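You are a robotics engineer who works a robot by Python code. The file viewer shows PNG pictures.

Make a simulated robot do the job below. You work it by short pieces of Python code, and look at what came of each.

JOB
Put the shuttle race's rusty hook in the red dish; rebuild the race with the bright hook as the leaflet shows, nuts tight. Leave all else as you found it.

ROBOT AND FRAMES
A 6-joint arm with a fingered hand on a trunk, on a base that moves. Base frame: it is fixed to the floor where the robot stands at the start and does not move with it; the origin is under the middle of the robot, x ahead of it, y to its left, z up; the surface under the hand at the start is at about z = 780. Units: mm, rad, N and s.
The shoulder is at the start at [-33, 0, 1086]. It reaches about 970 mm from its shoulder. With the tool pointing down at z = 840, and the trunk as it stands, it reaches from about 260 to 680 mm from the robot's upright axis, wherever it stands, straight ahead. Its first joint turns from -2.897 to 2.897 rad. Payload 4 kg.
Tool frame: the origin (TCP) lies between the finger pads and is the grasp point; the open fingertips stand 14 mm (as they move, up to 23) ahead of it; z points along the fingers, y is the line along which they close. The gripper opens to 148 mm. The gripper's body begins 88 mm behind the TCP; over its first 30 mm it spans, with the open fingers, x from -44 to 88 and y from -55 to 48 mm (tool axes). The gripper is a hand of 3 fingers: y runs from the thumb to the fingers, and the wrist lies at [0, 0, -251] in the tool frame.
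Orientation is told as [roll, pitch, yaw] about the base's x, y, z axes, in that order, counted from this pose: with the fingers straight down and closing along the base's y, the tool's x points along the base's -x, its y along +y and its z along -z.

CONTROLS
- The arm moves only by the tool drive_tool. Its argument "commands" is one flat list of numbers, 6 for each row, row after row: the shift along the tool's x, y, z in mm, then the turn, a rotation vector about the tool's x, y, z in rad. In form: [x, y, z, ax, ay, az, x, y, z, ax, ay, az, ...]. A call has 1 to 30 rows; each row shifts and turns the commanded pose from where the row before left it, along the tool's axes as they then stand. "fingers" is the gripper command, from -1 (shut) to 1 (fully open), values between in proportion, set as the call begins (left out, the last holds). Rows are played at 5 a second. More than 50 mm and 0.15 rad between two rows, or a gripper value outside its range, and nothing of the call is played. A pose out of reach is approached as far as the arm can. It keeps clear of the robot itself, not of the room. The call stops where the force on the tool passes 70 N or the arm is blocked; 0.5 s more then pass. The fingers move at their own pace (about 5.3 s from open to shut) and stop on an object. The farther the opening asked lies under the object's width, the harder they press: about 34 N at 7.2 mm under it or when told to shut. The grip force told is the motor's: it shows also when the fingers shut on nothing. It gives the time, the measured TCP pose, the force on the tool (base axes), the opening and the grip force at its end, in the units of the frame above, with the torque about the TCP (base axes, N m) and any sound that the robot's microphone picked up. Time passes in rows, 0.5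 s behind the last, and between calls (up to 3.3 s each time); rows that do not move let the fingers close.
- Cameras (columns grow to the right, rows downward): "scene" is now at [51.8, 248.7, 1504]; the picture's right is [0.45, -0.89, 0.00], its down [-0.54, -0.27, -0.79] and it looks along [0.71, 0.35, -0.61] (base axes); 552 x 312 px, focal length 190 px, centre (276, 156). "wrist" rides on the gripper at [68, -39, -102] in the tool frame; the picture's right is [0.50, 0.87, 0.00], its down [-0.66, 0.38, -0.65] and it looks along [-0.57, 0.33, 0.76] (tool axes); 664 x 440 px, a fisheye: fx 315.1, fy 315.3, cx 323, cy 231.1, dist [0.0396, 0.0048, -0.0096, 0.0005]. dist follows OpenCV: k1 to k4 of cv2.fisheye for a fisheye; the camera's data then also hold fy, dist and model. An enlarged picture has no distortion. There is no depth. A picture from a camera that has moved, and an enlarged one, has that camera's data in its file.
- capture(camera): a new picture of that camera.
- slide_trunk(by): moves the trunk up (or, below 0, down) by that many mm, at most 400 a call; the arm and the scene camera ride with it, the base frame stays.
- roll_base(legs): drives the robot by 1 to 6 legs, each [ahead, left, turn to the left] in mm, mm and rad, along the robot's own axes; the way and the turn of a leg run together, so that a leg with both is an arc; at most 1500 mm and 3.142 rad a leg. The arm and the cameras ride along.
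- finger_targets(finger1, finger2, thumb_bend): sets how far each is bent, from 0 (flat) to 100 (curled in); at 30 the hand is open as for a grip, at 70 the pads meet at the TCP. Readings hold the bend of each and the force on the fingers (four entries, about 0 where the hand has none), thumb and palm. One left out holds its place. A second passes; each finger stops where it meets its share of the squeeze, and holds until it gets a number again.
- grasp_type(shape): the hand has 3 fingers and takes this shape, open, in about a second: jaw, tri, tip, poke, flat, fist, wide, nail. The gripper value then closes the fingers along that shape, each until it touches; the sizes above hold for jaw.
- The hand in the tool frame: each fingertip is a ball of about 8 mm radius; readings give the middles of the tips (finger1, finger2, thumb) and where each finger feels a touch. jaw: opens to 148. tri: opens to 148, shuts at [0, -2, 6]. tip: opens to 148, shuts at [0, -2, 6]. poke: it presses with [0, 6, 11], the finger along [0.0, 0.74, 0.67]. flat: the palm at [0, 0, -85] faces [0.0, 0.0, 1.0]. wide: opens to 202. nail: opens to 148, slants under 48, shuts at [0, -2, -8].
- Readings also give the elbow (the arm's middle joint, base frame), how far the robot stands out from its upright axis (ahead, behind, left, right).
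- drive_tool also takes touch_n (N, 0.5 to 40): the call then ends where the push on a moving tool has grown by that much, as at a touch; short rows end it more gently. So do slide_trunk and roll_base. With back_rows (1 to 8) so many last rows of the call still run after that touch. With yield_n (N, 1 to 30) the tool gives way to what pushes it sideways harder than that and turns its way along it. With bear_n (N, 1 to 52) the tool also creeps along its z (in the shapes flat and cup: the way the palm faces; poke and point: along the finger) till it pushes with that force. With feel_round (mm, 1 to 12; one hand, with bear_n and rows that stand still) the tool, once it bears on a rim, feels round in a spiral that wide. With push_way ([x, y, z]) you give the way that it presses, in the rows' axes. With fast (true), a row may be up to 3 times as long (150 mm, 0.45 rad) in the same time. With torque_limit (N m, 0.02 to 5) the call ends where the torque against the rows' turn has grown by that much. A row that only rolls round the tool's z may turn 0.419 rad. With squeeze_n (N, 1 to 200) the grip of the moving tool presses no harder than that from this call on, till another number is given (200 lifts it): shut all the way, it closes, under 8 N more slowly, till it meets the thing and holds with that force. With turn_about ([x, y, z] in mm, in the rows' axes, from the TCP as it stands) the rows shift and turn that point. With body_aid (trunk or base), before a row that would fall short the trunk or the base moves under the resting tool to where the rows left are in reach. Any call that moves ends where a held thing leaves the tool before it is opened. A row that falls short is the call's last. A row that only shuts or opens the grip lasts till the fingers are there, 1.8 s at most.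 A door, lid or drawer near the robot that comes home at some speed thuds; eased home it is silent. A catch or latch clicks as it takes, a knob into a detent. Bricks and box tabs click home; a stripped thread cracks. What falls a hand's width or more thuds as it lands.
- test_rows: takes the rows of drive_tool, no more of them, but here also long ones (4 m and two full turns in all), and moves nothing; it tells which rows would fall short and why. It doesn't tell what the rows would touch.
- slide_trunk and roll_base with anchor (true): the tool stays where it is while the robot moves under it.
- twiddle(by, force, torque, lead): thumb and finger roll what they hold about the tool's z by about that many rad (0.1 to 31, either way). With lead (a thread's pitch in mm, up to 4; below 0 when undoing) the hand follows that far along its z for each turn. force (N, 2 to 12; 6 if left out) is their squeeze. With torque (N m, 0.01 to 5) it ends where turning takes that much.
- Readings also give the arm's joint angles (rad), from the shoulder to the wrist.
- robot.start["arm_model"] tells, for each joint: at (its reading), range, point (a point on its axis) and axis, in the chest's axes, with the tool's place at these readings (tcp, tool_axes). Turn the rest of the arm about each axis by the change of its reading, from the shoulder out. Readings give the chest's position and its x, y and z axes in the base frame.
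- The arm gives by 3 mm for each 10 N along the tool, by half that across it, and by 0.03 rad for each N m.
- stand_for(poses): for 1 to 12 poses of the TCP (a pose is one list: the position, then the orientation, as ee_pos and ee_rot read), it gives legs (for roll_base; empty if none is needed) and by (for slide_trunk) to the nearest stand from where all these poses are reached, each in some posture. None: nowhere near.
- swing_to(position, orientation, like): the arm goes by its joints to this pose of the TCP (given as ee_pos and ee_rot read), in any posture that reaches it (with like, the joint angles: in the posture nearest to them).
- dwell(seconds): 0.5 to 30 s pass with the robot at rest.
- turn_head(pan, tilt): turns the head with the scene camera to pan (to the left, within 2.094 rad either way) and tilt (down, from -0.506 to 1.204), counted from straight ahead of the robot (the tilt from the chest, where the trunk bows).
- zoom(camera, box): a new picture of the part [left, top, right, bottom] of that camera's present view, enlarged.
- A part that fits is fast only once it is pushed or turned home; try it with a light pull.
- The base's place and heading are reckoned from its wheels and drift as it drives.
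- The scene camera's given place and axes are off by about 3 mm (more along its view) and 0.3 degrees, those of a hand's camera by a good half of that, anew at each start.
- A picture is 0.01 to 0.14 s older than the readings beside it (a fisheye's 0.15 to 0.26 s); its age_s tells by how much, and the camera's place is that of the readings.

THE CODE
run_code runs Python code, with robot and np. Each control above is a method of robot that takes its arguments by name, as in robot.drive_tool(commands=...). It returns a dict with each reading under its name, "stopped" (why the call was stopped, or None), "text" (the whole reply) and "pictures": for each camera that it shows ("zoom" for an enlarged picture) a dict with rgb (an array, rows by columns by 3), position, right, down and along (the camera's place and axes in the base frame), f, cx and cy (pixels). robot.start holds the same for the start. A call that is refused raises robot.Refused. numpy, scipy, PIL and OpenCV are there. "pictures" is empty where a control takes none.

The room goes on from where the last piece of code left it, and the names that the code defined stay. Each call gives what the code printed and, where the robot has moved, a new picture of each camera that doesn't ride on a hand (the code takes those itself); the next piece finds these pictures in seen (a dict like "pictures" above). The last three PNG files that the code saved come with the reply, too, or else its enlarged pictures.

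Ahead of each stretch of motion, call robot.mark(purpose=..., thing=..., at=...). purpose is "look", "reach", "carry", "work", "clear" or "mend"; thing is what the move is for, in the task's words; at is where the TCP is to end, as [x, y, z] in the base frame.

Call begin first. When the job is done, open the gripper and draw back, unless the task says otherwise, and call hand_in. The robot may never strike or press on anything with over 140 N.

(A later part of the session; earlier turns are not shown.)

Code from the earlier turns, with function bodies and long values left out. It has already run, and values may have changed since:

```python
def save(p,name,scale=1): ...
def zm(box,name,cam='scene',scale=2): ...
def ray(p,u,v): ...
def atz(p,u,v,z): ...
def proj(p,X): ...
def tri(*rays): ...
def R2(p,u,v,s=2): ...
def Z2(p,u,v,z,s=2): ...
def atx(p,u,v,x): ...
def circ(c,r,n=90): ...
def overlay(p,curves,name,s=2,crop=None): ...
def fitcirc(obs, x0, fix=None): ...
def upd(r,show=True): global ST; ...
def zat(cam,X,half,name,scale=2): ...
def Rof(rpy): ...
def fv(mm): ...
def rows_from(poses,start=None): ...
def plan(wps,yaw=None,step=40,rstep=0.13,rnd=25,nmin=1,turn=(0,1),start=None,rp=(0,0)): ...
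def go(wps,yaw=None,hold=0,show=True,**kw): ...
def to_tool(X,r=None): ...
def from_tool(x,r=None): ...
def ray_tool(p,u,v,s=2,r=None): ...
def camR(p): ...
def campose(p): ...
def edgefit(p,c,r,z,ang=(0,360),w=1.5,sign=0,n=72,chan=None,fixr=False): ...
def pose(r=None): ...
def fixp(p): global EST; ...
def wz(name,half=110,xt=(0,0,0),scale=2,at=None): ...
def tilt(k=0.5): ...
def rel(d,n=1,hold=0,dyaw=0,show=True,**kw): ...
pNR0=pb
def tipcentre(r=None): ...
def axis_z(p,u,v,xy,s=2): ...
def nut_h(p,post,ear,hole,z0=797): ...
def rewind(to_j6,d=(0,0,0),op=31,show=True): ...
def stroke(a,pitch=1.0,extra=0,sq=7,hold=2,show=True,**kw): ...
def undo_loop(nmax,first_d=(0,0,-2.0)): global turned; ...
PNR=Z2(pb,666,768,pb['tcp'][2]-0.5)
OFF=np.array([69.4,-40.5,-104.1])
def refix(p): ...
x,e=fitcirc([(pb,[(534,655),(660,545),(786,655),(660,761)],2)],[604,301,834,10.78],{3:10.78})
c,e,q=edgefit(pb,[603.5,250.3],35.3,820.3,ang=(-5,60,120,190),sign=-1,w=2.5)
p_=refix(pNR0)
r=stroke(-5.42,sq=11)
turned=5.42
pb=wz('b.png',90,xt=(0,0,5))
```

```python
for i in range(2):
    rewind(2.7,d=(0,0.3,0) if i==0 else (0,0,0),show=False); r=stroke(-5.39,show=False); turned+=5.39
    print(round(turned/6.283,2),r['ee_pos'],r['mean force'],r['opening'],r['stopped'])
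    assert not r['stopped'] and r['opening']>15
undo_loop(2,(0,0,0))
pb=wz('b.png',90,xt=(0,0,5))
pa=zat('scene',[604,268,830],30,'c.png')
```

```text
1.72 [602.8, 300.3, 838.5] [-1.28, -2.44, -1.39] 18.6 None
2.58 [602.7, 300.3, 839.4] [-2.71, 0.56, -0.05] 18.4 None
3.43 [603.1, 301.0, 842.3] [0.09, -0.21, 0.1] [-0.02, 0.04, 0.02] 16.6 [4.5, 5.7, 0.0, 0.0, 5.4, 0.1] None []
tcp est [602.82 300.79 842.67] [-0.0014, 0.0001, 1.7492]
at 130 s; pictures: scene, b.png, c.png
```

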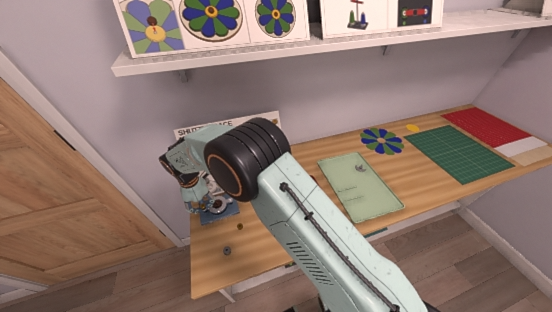

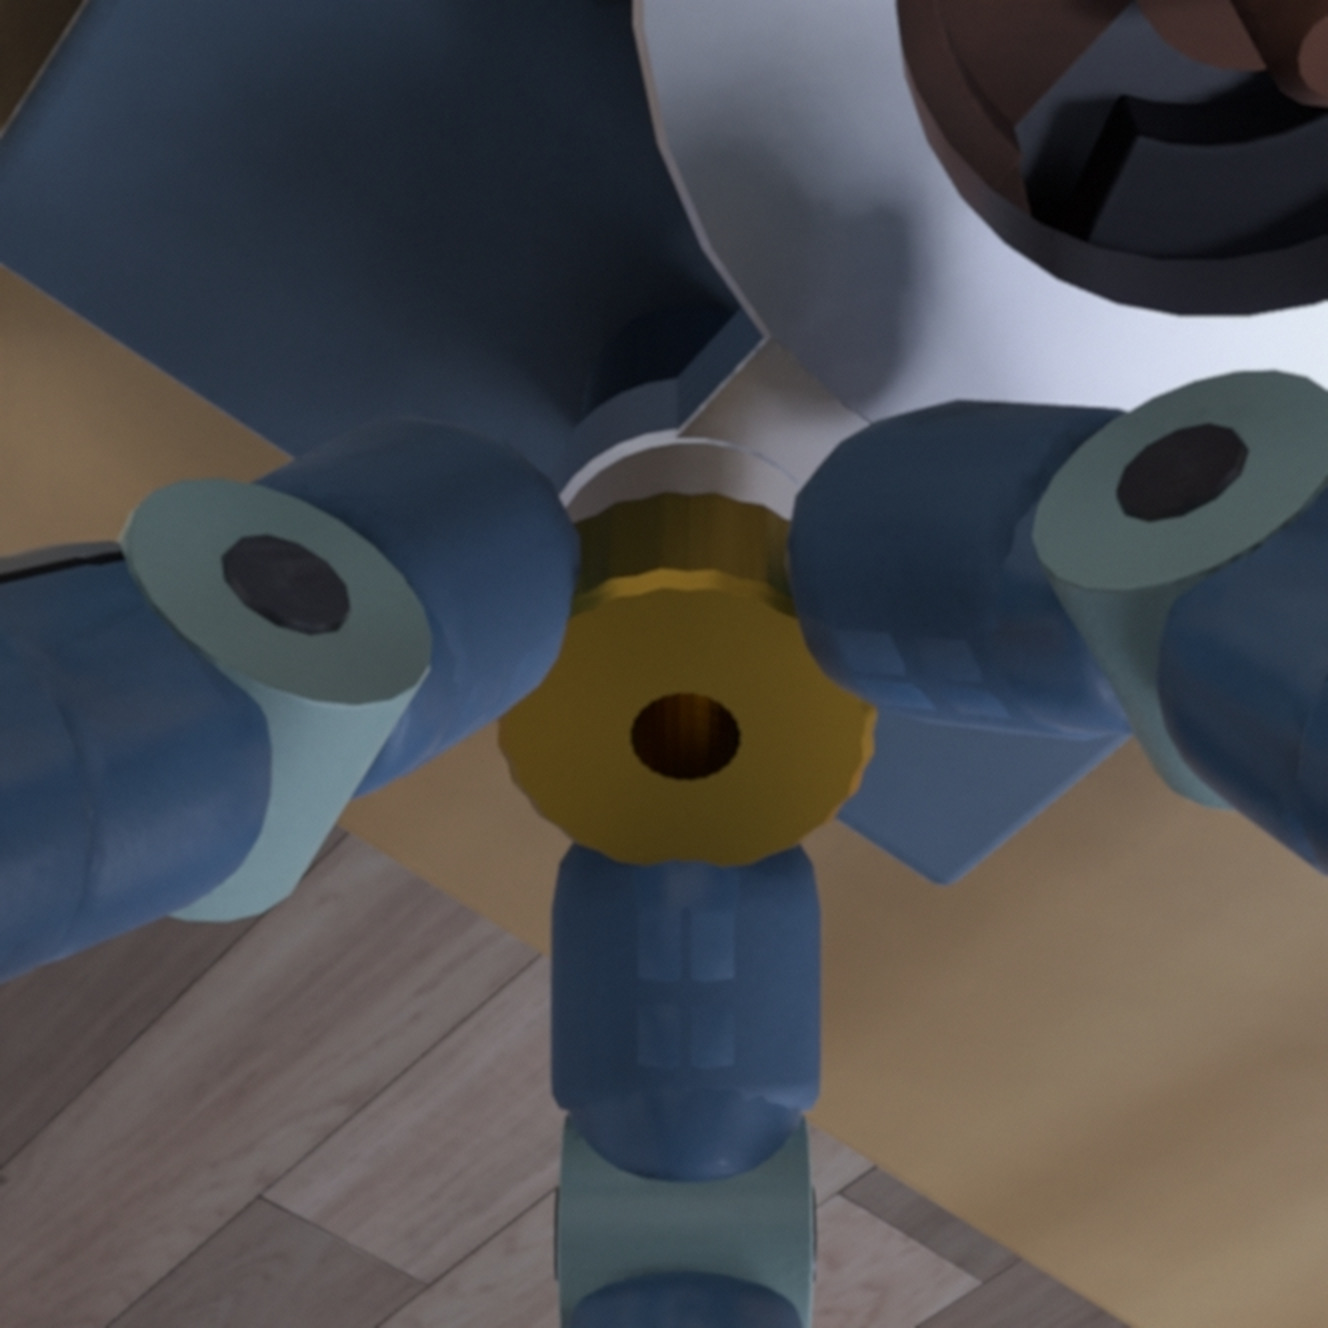

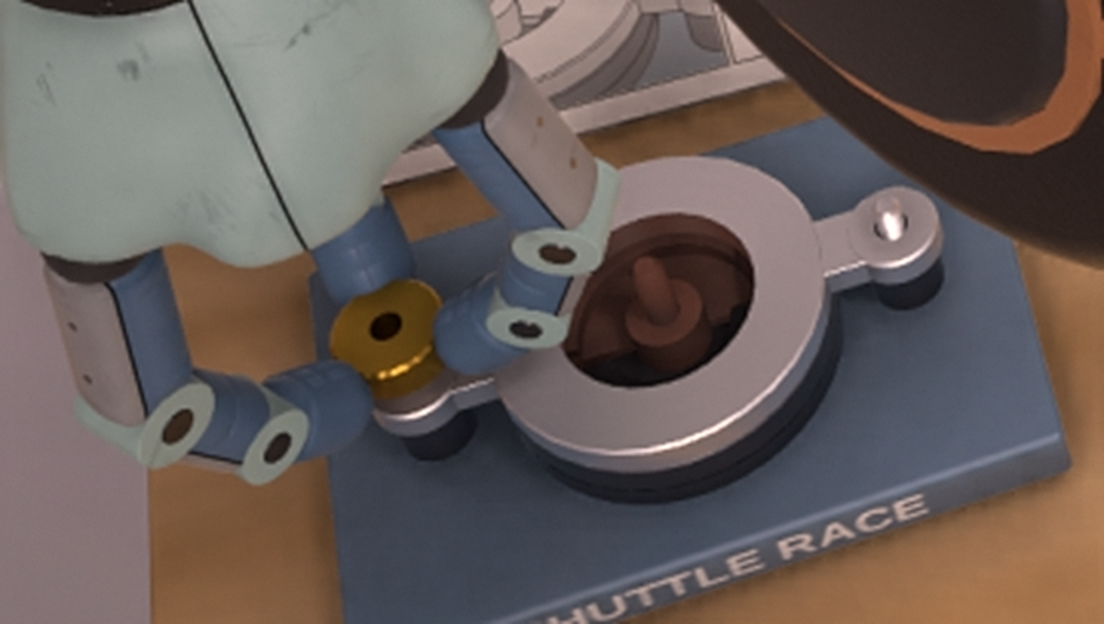

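```python
print(to_tool(axis_z(pb,685,736,pb['tcp'][:2])))
robot.mark(purpose='carry',thing='left nut',at=[495,305,796])
r=rel([0,0,6],n=2,touch_n=4)
assert not r['stopped'] and r['opening']>15
p0=pose()[0]
r=go([[p0[0],p0[1],864],[500,305,858],[495,305,803]],-0.505,rnd=40,step=28,rstep=0.148)
assert not r['stopped'] and r['opening']>15
r=upd(robot.drive_tool(commands=[0,0,1.5,0,0,0]*9,touch_n=2.5)); print(r['fingertips'])
pb=wz('a.png',110,xt=(0,0,5))
pa=zat('scene',[604,248,820],30,'c.png')
pr=zat('scene',[483,-300,790],30,'b.png')
```

```text
[0.05 0.08 1.14]
t 130.6 pos [602.7, 300.9, 849.9] rot [-0.004, -0.001, 1.748] F [-1.0, -0.1, -0.5] T [0.01, -0.02, 0.02] open 18.0 grip 5.1 ff [4.3, 5.4, 0.0, 0.0, 5.2, 0.0] stopped None
   > touch: [[8.7, 5.8, 5.9], [-10.6, 6.7, 6.1], [-0.6, -10.0, 5.0]]
   > joints allow a turn about the tool's z of: [5.585, -0.175]
t 135.1 pos [494.3, 302.7, 801.5] rot [0.002, -0.005, -0.505] F [0.0, 0.2, 0.2] T [0.0, 0.0, -0.04] open 16.8 grip 4.5 ff [4.5, 5.2, 0.0, 0.0, 4.6, 0.0] stopped None
   > touch: [[9.4, 6.1, 5.8], [-10.5, 7.0, 6.6], [-0.2, -10.5, 5.7]]
   > joints allow a turn about the tool's z of: [3.142, -2.618]
t 136.8 pos [496.8, 304.0, 796.3] rot [0.001, -0.003, -0.501] F [-0.3, -0.3, 0.7] T [-0.03, 0.02, 0.03] open 17.2 grip 5.4 ff [5.6, 6.3, 0.0, 0.0, 5.6, 0.0] stopped stopped in row 6: the force on the tool changed by as much as was asked; the commanded pose now lies on the row's line, as far along as the tool got
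   > touch: [[8.9, 6.4, 6.0], [-10.1, 6.6, 6.6], [-0.4, -9.5, 6.6]]
   > joints allow a turn about the tool's z of: [3.142, -2.618]
   > stopped in row 6: the force on the tool changed by as much as was asked; the commanded pose now lies on the row's line, as far along as the tool got
[[15.5, 7.7, 5.0], [-14.8, 8.6, 6.0], [0.0, -16.5, 6.3]]
tcp est [496.62 303.95 796.23] [-0.0004, -0.004, -0.5013]
at 137 s; pictures: scene, a.png, c.png, b.png
```

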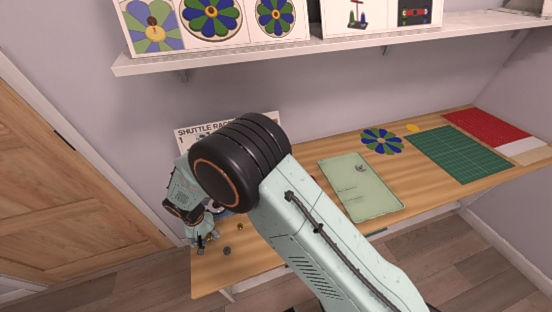

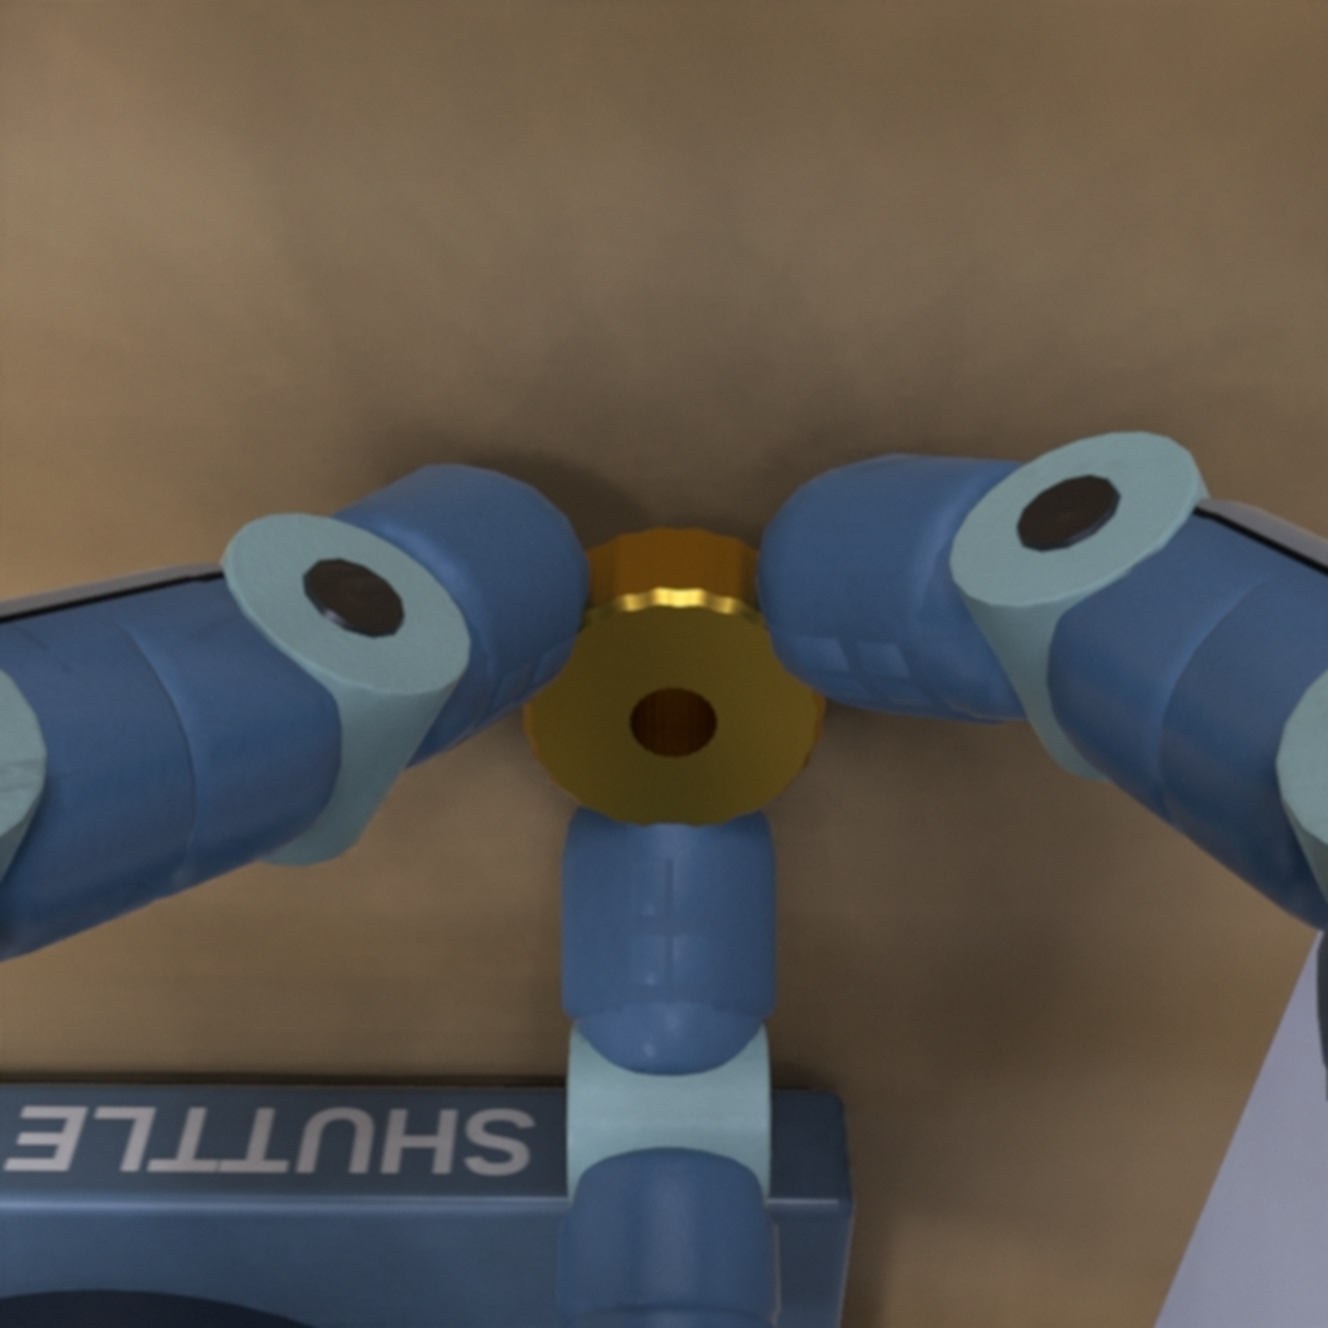

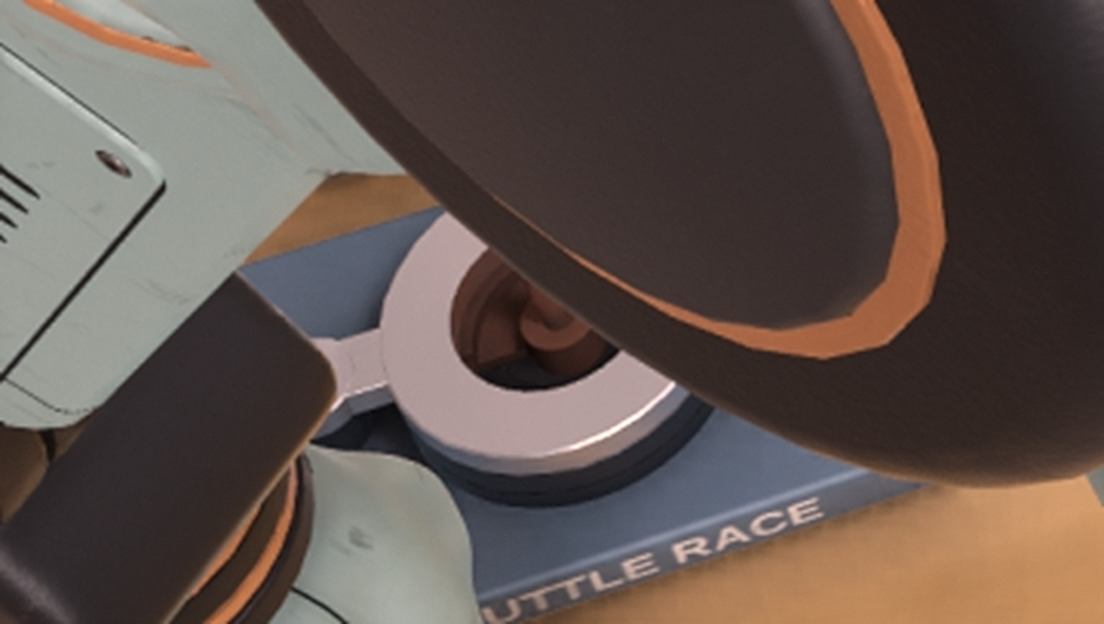

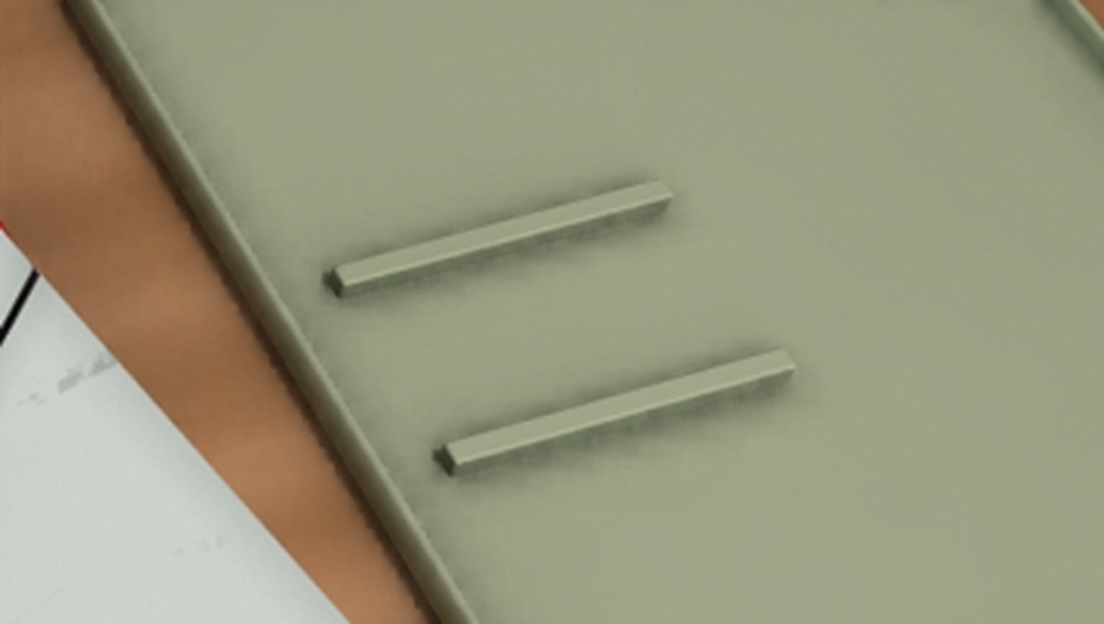

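```python
PNL=Z2(pb,674,722,pb['tcp'][2]-1.5); print('nut L top',PNL)
def release_go(wps,yaw,op,lead=2,**kw):
    p,R=pose(); p1=p+[0,0,0.3*lead]
    pk={k:kw.pop(k) for k in list(kw) if k in('step','rstep','rnd','nmin','turn','rp')}
    rows=[0,0,-0.3,0,0,0]*lead+rows_from(plan(wps,yaw,start=(p1,R),**pk),(p1,R))
    assert len(rows)<=180,len(rows)/6
    return upd(robot.drive_tool(commands=rows,fingers=fv(op),**kw))
robot.mark(purpose='clear',thing='left nut',at=[496,304,800])
r=upd(robot.drive_tool(commands=[0]*6,fingers=fv(32)),False)
robot.mark(purpose='reach',thing='ring of the shuttle race',at=[603,249.5,826])
p0=pose()[0]
r=go([[p0[0],p0[1],862],[603,249.5,868],[603,249.5,852]],-0.509,rnd=35,step=28,fingers=fv(88)); print(r['fingertips'],tipcentre())
pb=wz('a.png',170,xt=(0,0,20))
```

```text
nut L top [497.46 304.48 794.73]
t 140.0 pos [601.9, 250.3, 852.5] rot [-0.001, 0.001, -0.51] F [0.0, -0.4, -0.9] T [0.0, 0.0, 0.03] open 87.7 grip 0.0 ff [0.0, 0.0, 0.0, 0.1, 0.0, 0.0] stopped None
   > joints allow a turn about the tool's z of: [3.491, -2.443]
[[45.2, 25.6, 5.4], [-45.0, 26.7, 5.7], [-0.3, -52.5, 5.6]] [-0.22 -0.24 52.26]
tcp est [602.59 250.17 852.35] [0.001, 0.0019, -0.51]
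at 140 s; pictures: scene, a.png
```

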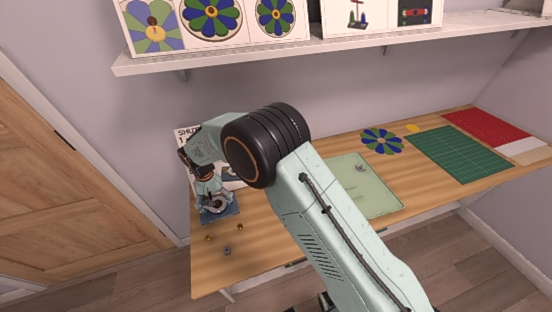

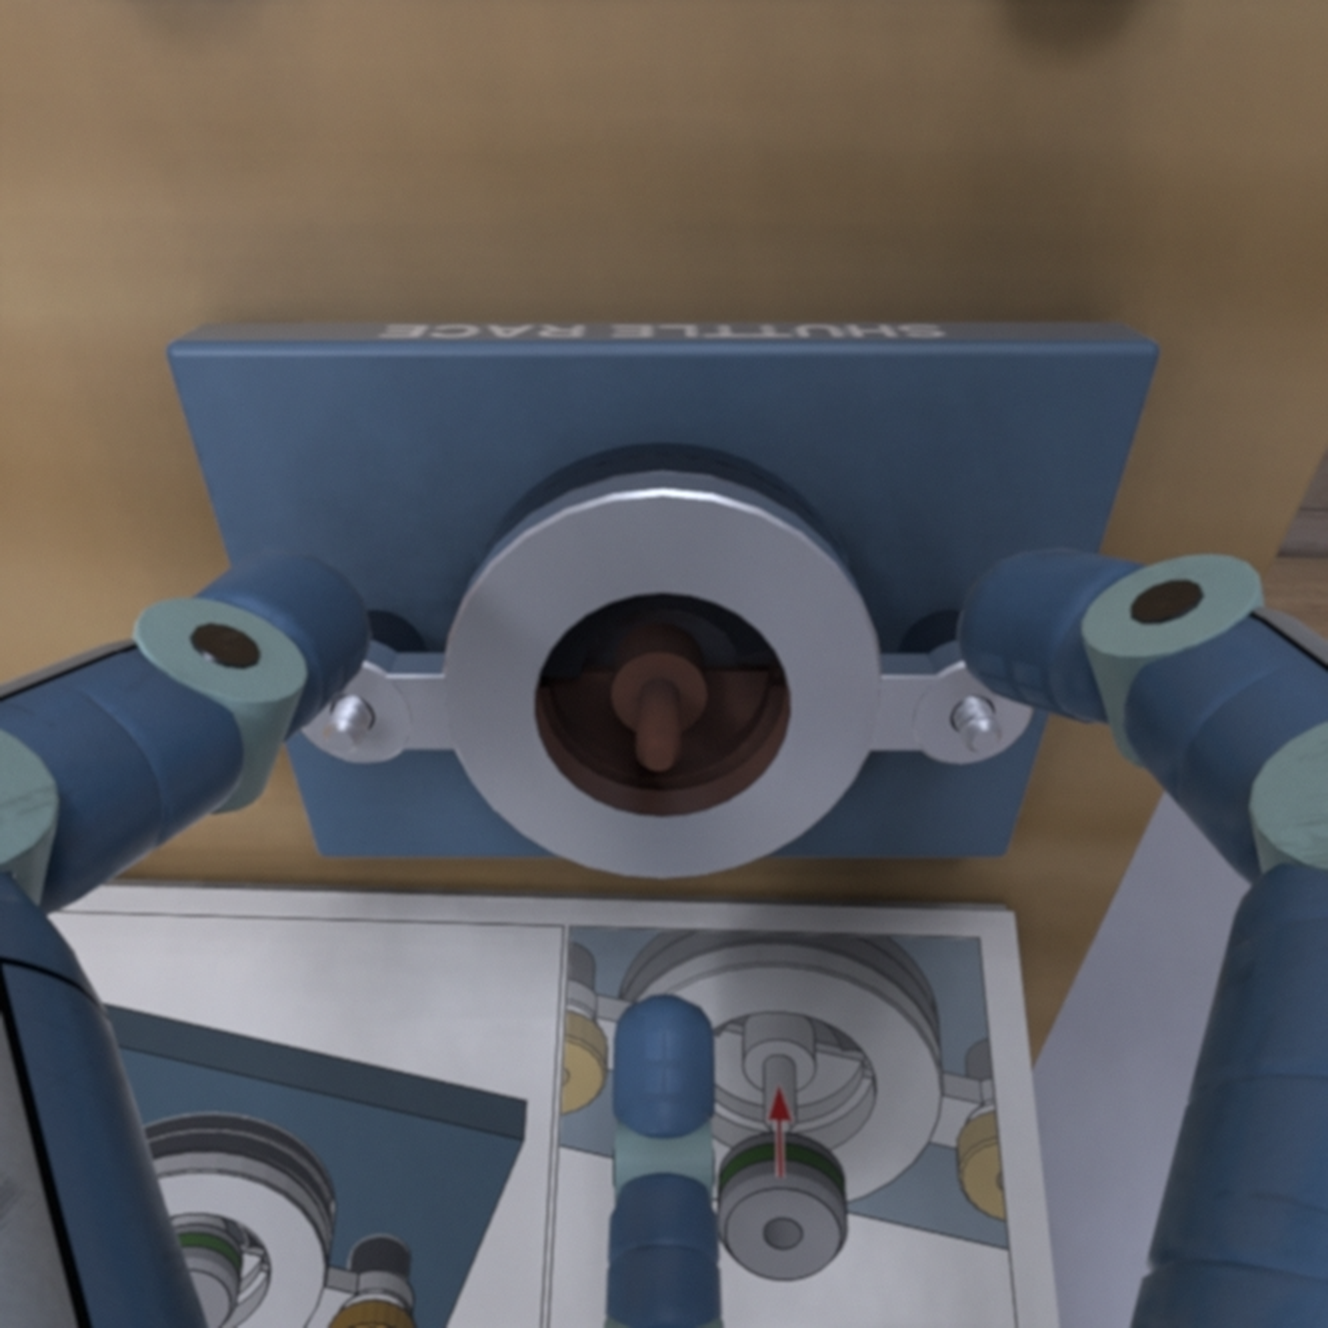

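```python
def ringfit(p,c0,z0,ang=(0,360),sign=1,w=2.5):
    c,e,q=edgefit(p,c0,21.2,z0,ang=ang,sign=sign,w=w)
    c,e,q=edgefit(p,c[:2],c[2],z0,ang=ang,sign=sign,w=0.8)
    x,e2=fitcirc([(p,q,1)],[*c[:2],z0,21.2],{3:21.2}); return x[:3],e,e2
x,e,e2=ringfit(pb,[603,250],820.3); print(x,e,e2)
hR=Z2(pb,352,715,x[2]);hL=Z2(pb,972,715,x[2]); print(hR,hL,np.linalg.norm(hL-hR),np.arctan2(-(hL-hR)[0],(hL-hR)[1]))
print('plate',Z2(pb,168,350,x[2]-22.5),Z2(pb,1158,348,x[2]-22.5),Z2(pb,320,856,x[2]-22.5),Z2(pb,1007,855,x[2]-22.5))
pRing0=pb; ring0=x
pz=wz('b.png',75,at=[603,250,815])
assert abs(x[2]-820.3)<2
r=go([[x[0],x[1],x[2]+5.3]],-0.509,step=10,rp=tilt())
pb=wz('a.png',170,xt=(0,0,5))
print(to_tool(ringfit(pb,x[:2],x[2])[0]))
```

```text
[604.79 250.02 819.91] 0.03 0.04
[605.54 198.35 819.91] [604.26 301.67 819.91] 103.33079197322292 0.012415251474004687
plate [556.23 175.1  797.41] [554.04 323.88 797.41] [654.91 175.99 797.41] [652.8  326.13 797.41]
tcp est [602.59 250.17 852.35] [0.001, 0.0019, -0.51]
t 141.0 pos [604.4, 249.6, 825.7] rot [-0.003, 0.001, -0.51] F [1.0, -0.3, 0.0] T [0.02, 0.04, 0.04] open 87.7 grip 0.1 ff [0.0, 0.0, 0.1, 0.1, 0.0, 0.0] stopped None
   > joints allow a turn about the tool's z of: [3.491, -2.443]
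tcp est [604.1  249.81 825.27] [-0.0003, 0.0021, -0.5102]
[-0.22 -0.6   7.42]
at 141 s; pictures: scene, b.png, a.png
```

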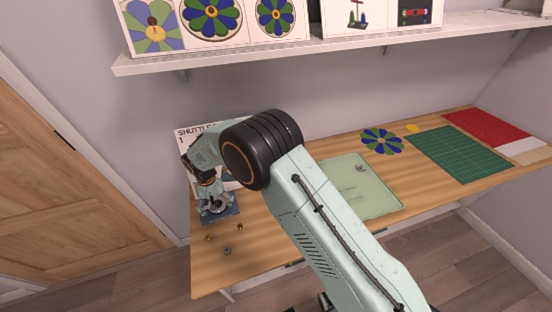

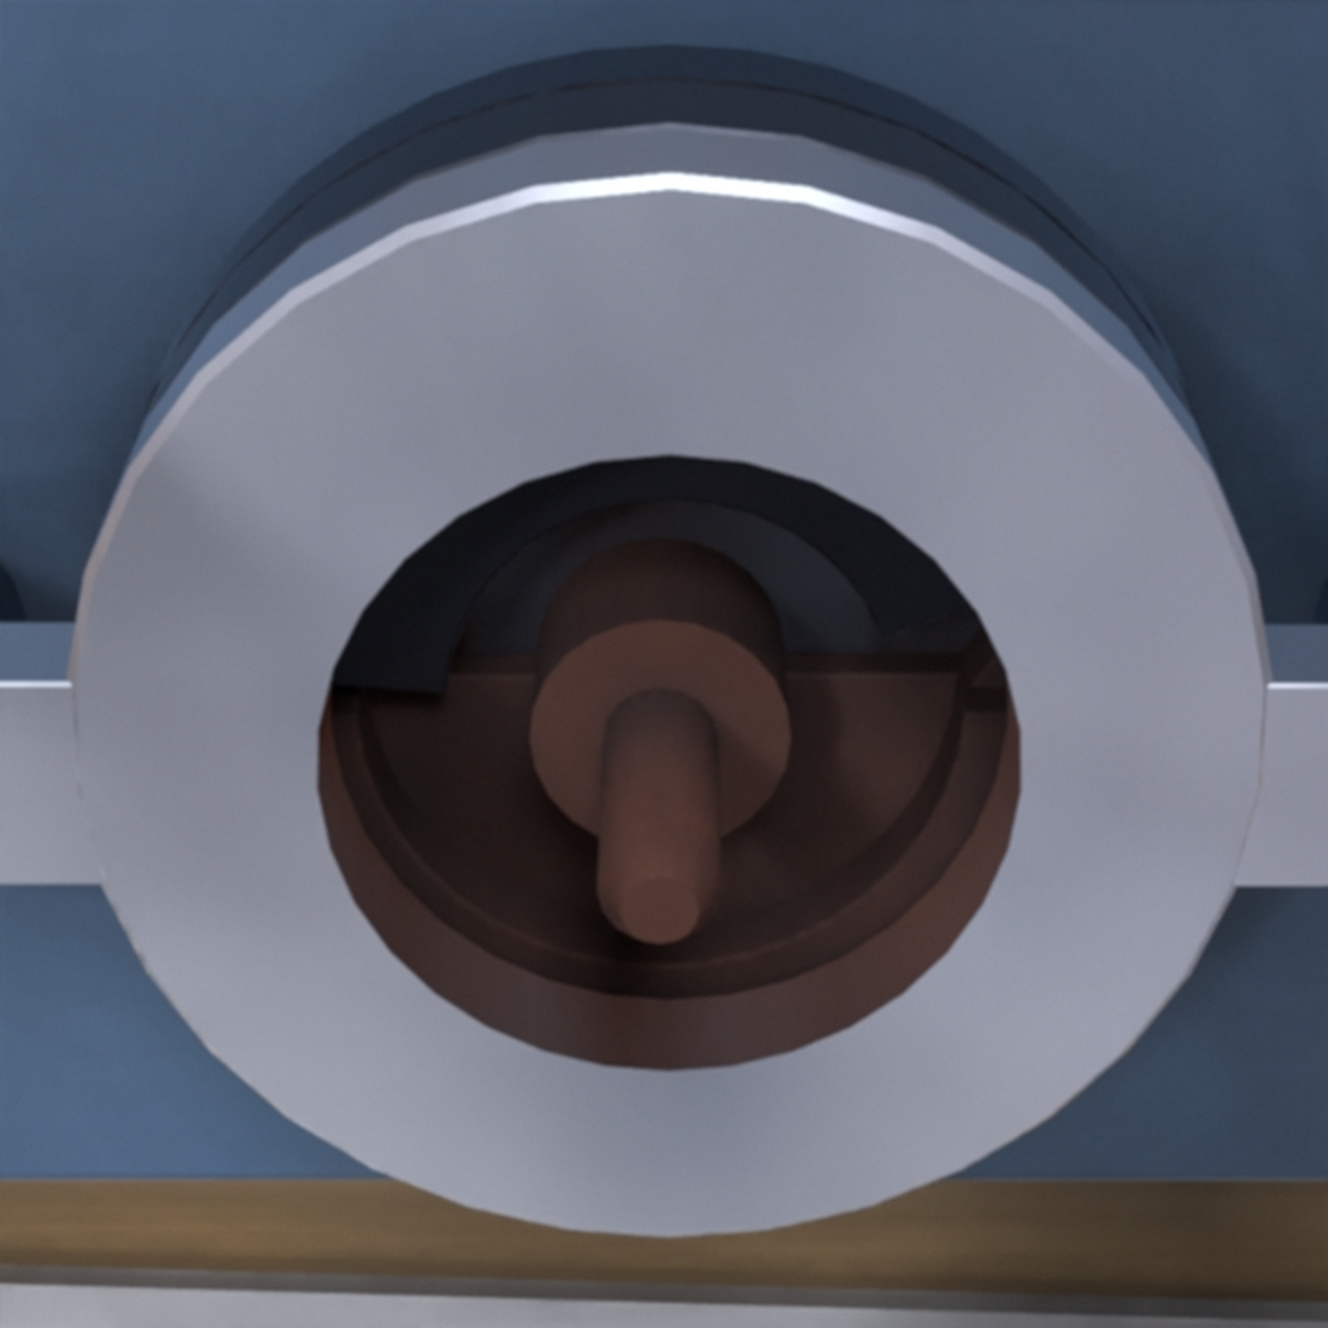

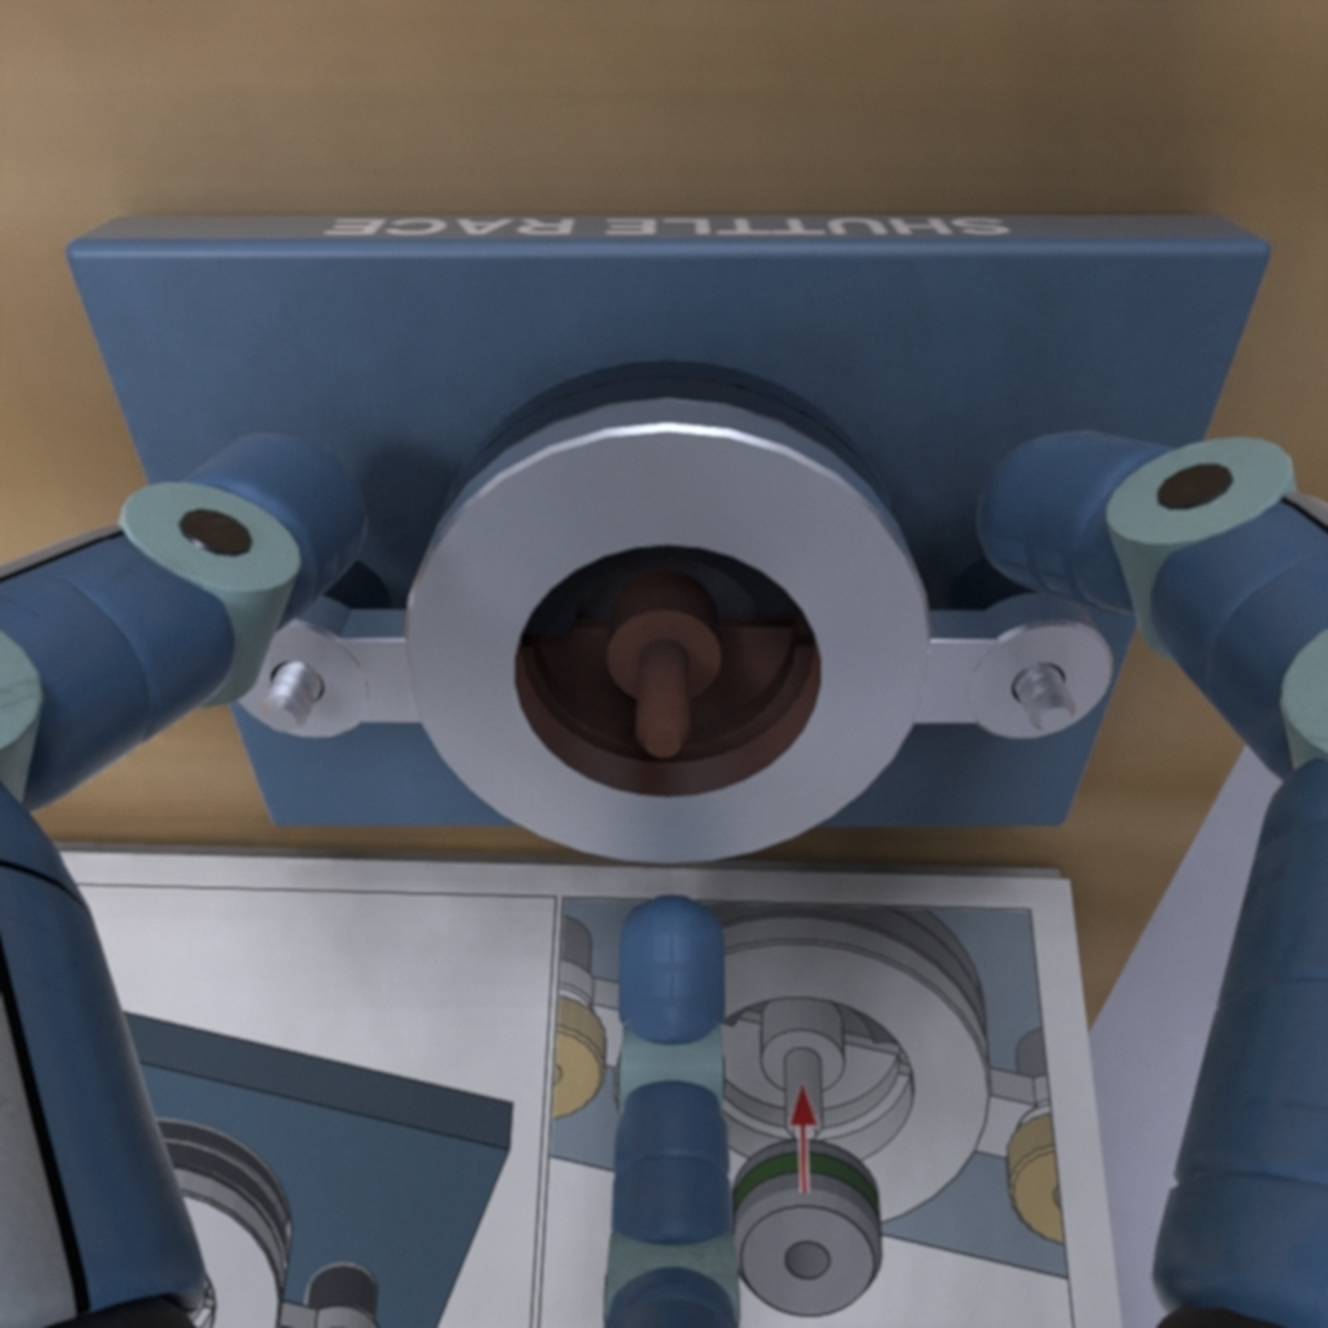

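```python
for z in (817,818,819,820): 
    a=Z2(pb,296.5,685,z);b=Z2(pb,1038,685,z); print(z,a,b,np.linalg.norm(a-b), np.linalg.norm(Z2(pb,68,250,z-22.5)-Z2(pb,1270,248,z-22.5)))
print(ringfit(pb,x[:2],x[2]))
c,e,q=edgefit(pb,[604,250],21.2,819,sign=1,w=2.5);print(c,e)
c,e,q=edgefit(pRing0,[604.8,250],21.2,819.9,sign=1,w=2.5);print(c,e)
c,e,q=edgefit(pz,[604.8,250],21.2,819.9,sign=1,w=2.5);print(c,e)
print(pb['f'],pRing0['f'],pz['f'],pb['age_s'])
```

```text
817 [605.53 197.08 817.  ] [604.19 301.28 817.  ] 104.2063640428121 149.5667615039953
818 [604.81 197.54 818.  ] [603.48 300.81 818.  ] 103.2803510657756 148.45912452534665
819 [604.08 197.99 819.  ] [602.77 300.34 819.  ] 102.35433808873921 147.35148754669794
820 [603.36 198.45 820.  ] [602.05 299.87 820.  ] 101.4283251117028 146.24385056804923
(array([603.98, 249.19, 817.85]), 0.03, 0.03)
[603.17 249.19  20.99] 0.03
[604.79 250.    21.2 ] 0.01
[604.85 250.09  21.32] 0.04
491.2 472.1 1292.4 0.211
at 141 s; pictures: none, as the robot has not moved
```

```python
r=upd(robot.drive_tool(commands=[0,-0.4,2.8,0,0,0]))
r=upd(robot.drive_tool(commands=[0]*18,fingers=-1,squeeze_n=10)); print(r['fingertips'],tipcentre())
pb=wz('a.png',170,xt=(0,0,5),scale=1); x=ringfit(pb,x[:2],pb['tcp'][2]-5)[0]; print(to_tool(x))
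pRingGrip=pb
robot.mark(purpose='carry',thing='ring of the shuttle race',at=[560,60,794])
r=rel([0,0,6],n=3,hold=2,touch_n=7)
pb=wz('b.png',170,xt=(0,0,5)); x=ringfit(pb,x[:2],pb['tcp'][2]-5)[0]; print(to_tool(x))
```

```text
t 141.5 pos [603.4, 248.5, 821.7] rot [-0.001, 0.001, -0.51] F [-0.9, -0.3, 0.4] T [0.0, -0.01, 0.0] open 87.7 grip 0.1 ff [0.0, 0.0, 0.1, 0.0, 0.0, 0.1] stopped None
   > joints allow a turn about the tool's z of: [3.491, -2.443]
t 143.5 pos [603.0, 248.3, 821.8] rot [-0.001, 0.001, -0.51] F [-0.8, -0.7, -0.6] T [0.0, 0.0, 0.0] open 64.7 grip 9.8 ff [8.4, 8.3, 0.0, 0.0, 8.7, 0.1] stopped None
   > mean force: [-0.36, -0.15, 0.05]
   > touch: [[31.1, 19.1, 5.9], [-31.3, 17.5, 5.5], [-1.2, -34.5, 6.2]]
   > joints allow a turn about the tool's z of: [3.491, -2.443]
[[36.3, 20.7, 5.4], [-35.8, 19.8, 5.5], [0.0, -39.6, 6.3]] [ 0.49  1.18 40.79]
tcp est [603.   248.75 821.87] [-0.0014, 0.0016, -0.5089]
[-0.29  1.24  1.52]
t 144.7 pos [602.8, 249.4, 828.3] rot [-0.001, 0.001, -0.51] F [0.1, -0.3, -0.6] T [0.0, 0.01, -0.01] open 64.7 grip 9.8 ff [8.6, 8.4, 0.0, 0.0, 8.7, 0.1] stopped None
   > mean force: [-0.58, -0.41, -1.2]
   > touch: [[31.3, 19.9, 5.5], [-30.7, 17.9, 6.4], [-1.2, -33.8, 5.7]]
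   > joints allow a turn about the tool's z of: [3.491, -2.443]
tcp est [603.74 249.26 827.99] [-0.0009, -0.0001, -0.5093]
[-4.93  3.85 11.83]
at 145 s; pictures: scene, a.png, b.png
```

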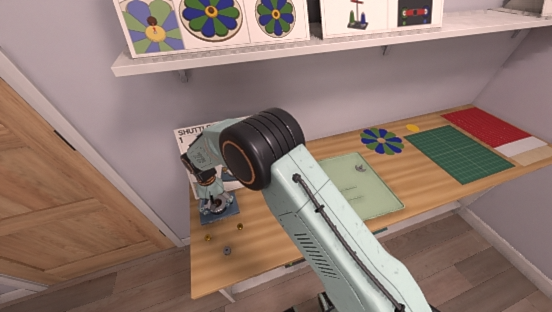

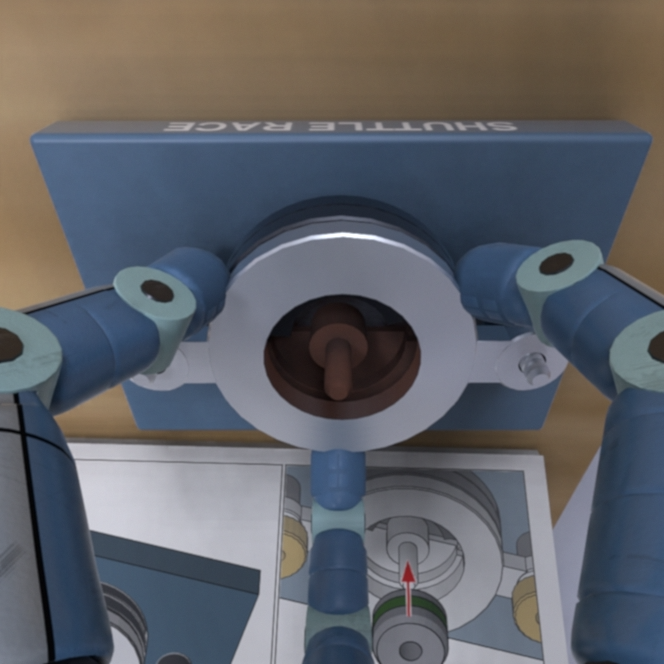

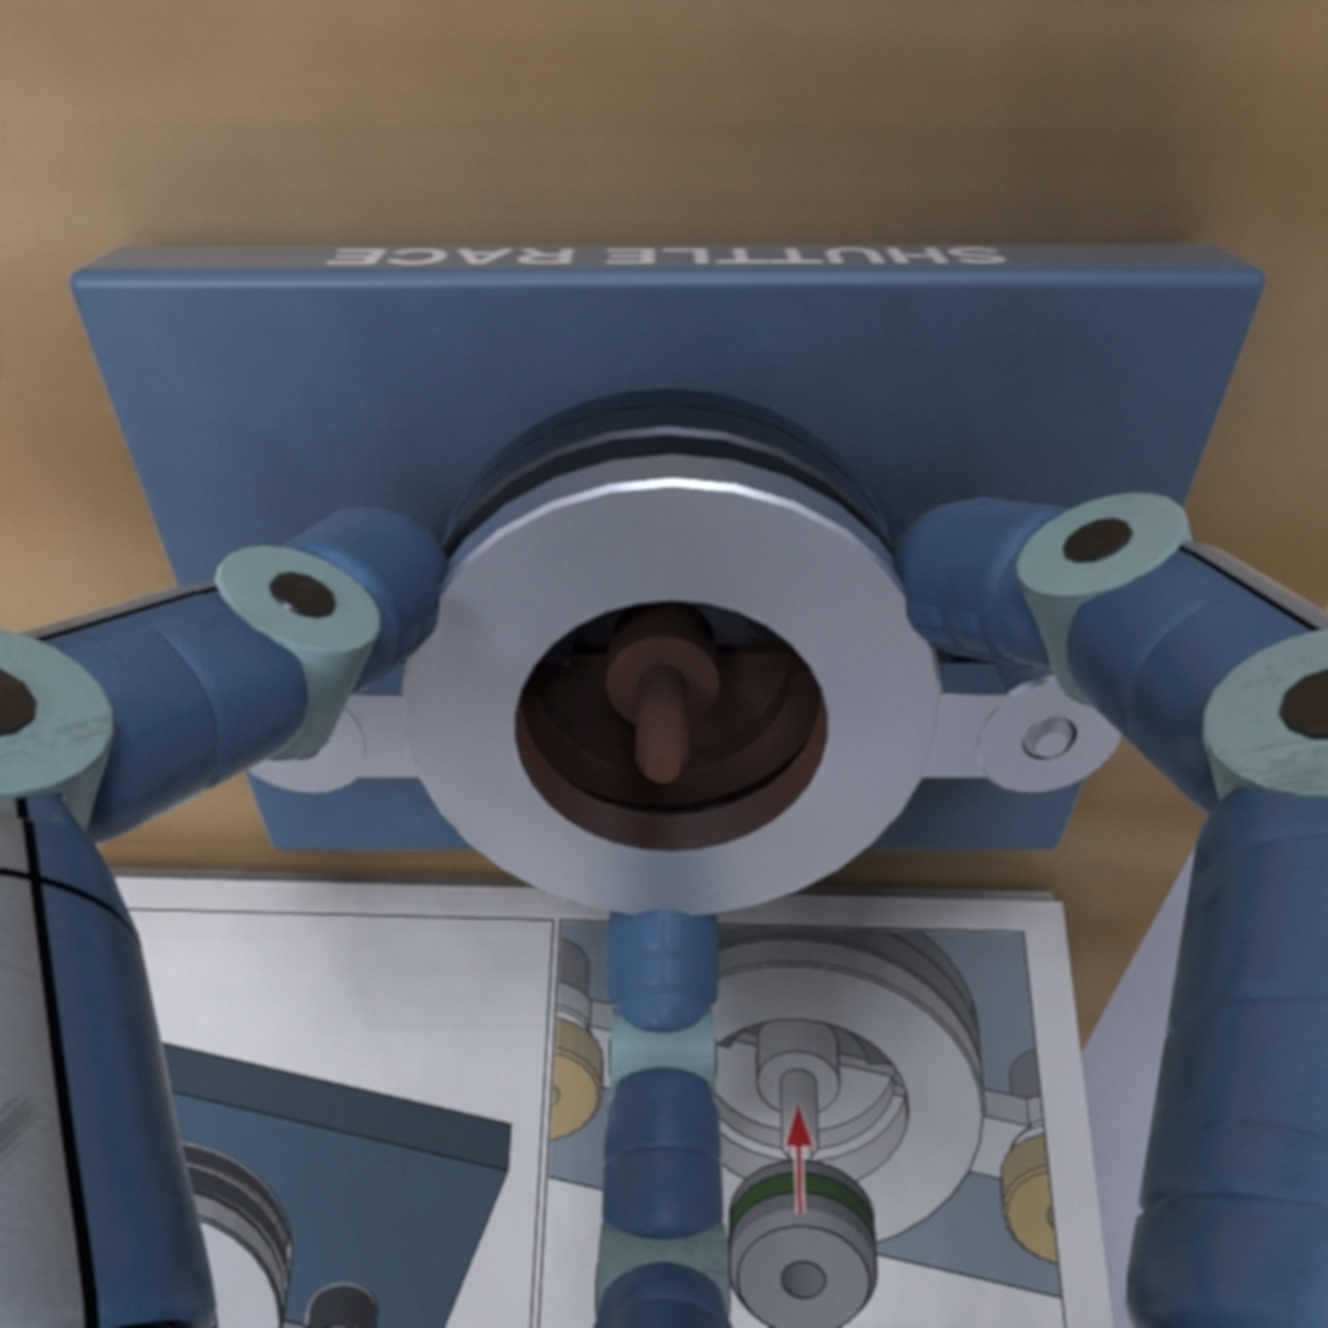

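```python
def ring_in_hand(p,zt=4.0,xy=(0,1),ang=(0,360),sign=1):
    c=p['tcp']+p['R']@np.array([xy[0],xy[1],zt]); x,e,e2=ringfit(p,c[:2],c[2],ang=ang,sign=sign,w=2)
    return (x-p['tcp'])@p['R'],e,e2
print(ring_in_hand(pRingGrip,3.5,(-0.5,1.5)),ring_in_hand(pb,3.5,(-0.5,1.5)))
r=rel([0,0,28],n=4,hold=2)
pb=wz('b.png',170,xt=(0,0,5)); print(ring_in_hand(pb,3.5,(-0.5,1.5)))
pa=zat('scene',[604,248,830],30,'c.png')
```

```text
(array([-0.29,  1.24,  1.52]), 0.03, 0.04) (array([-0.24,  1.31,  1.48]), 0.02, 0.03)
t 146.2 pos [602.3, 248.1, 857.3] rot [-0.001, 0.001, -0.51] F [-0.2, -0.3, 0.1] T [-0.02, 0.02, 0.0] open 64.7 grip 9.5 ff [8.7, 8.8, 0.0, 0.0, 8.6, 0.0] stopped None
   > mean force: [-0.25, -0.06, -0.32]
   > touch: [[30.7, 19.0, 6.3], [-31.3, 17.8, 5.9], [-1.1, -34.0, 5.7]]
   > joints allow a turn about the tool's z of: [3.491, -2.443]
tcp est [602.98 248.7  856.94] [-0.0008, 0.0012, -0.5081]
(array([-0.16,  1.32,  1.28]), 0.02, 0.04)
at 146 s; pictures: scene, b.png, c.png
```

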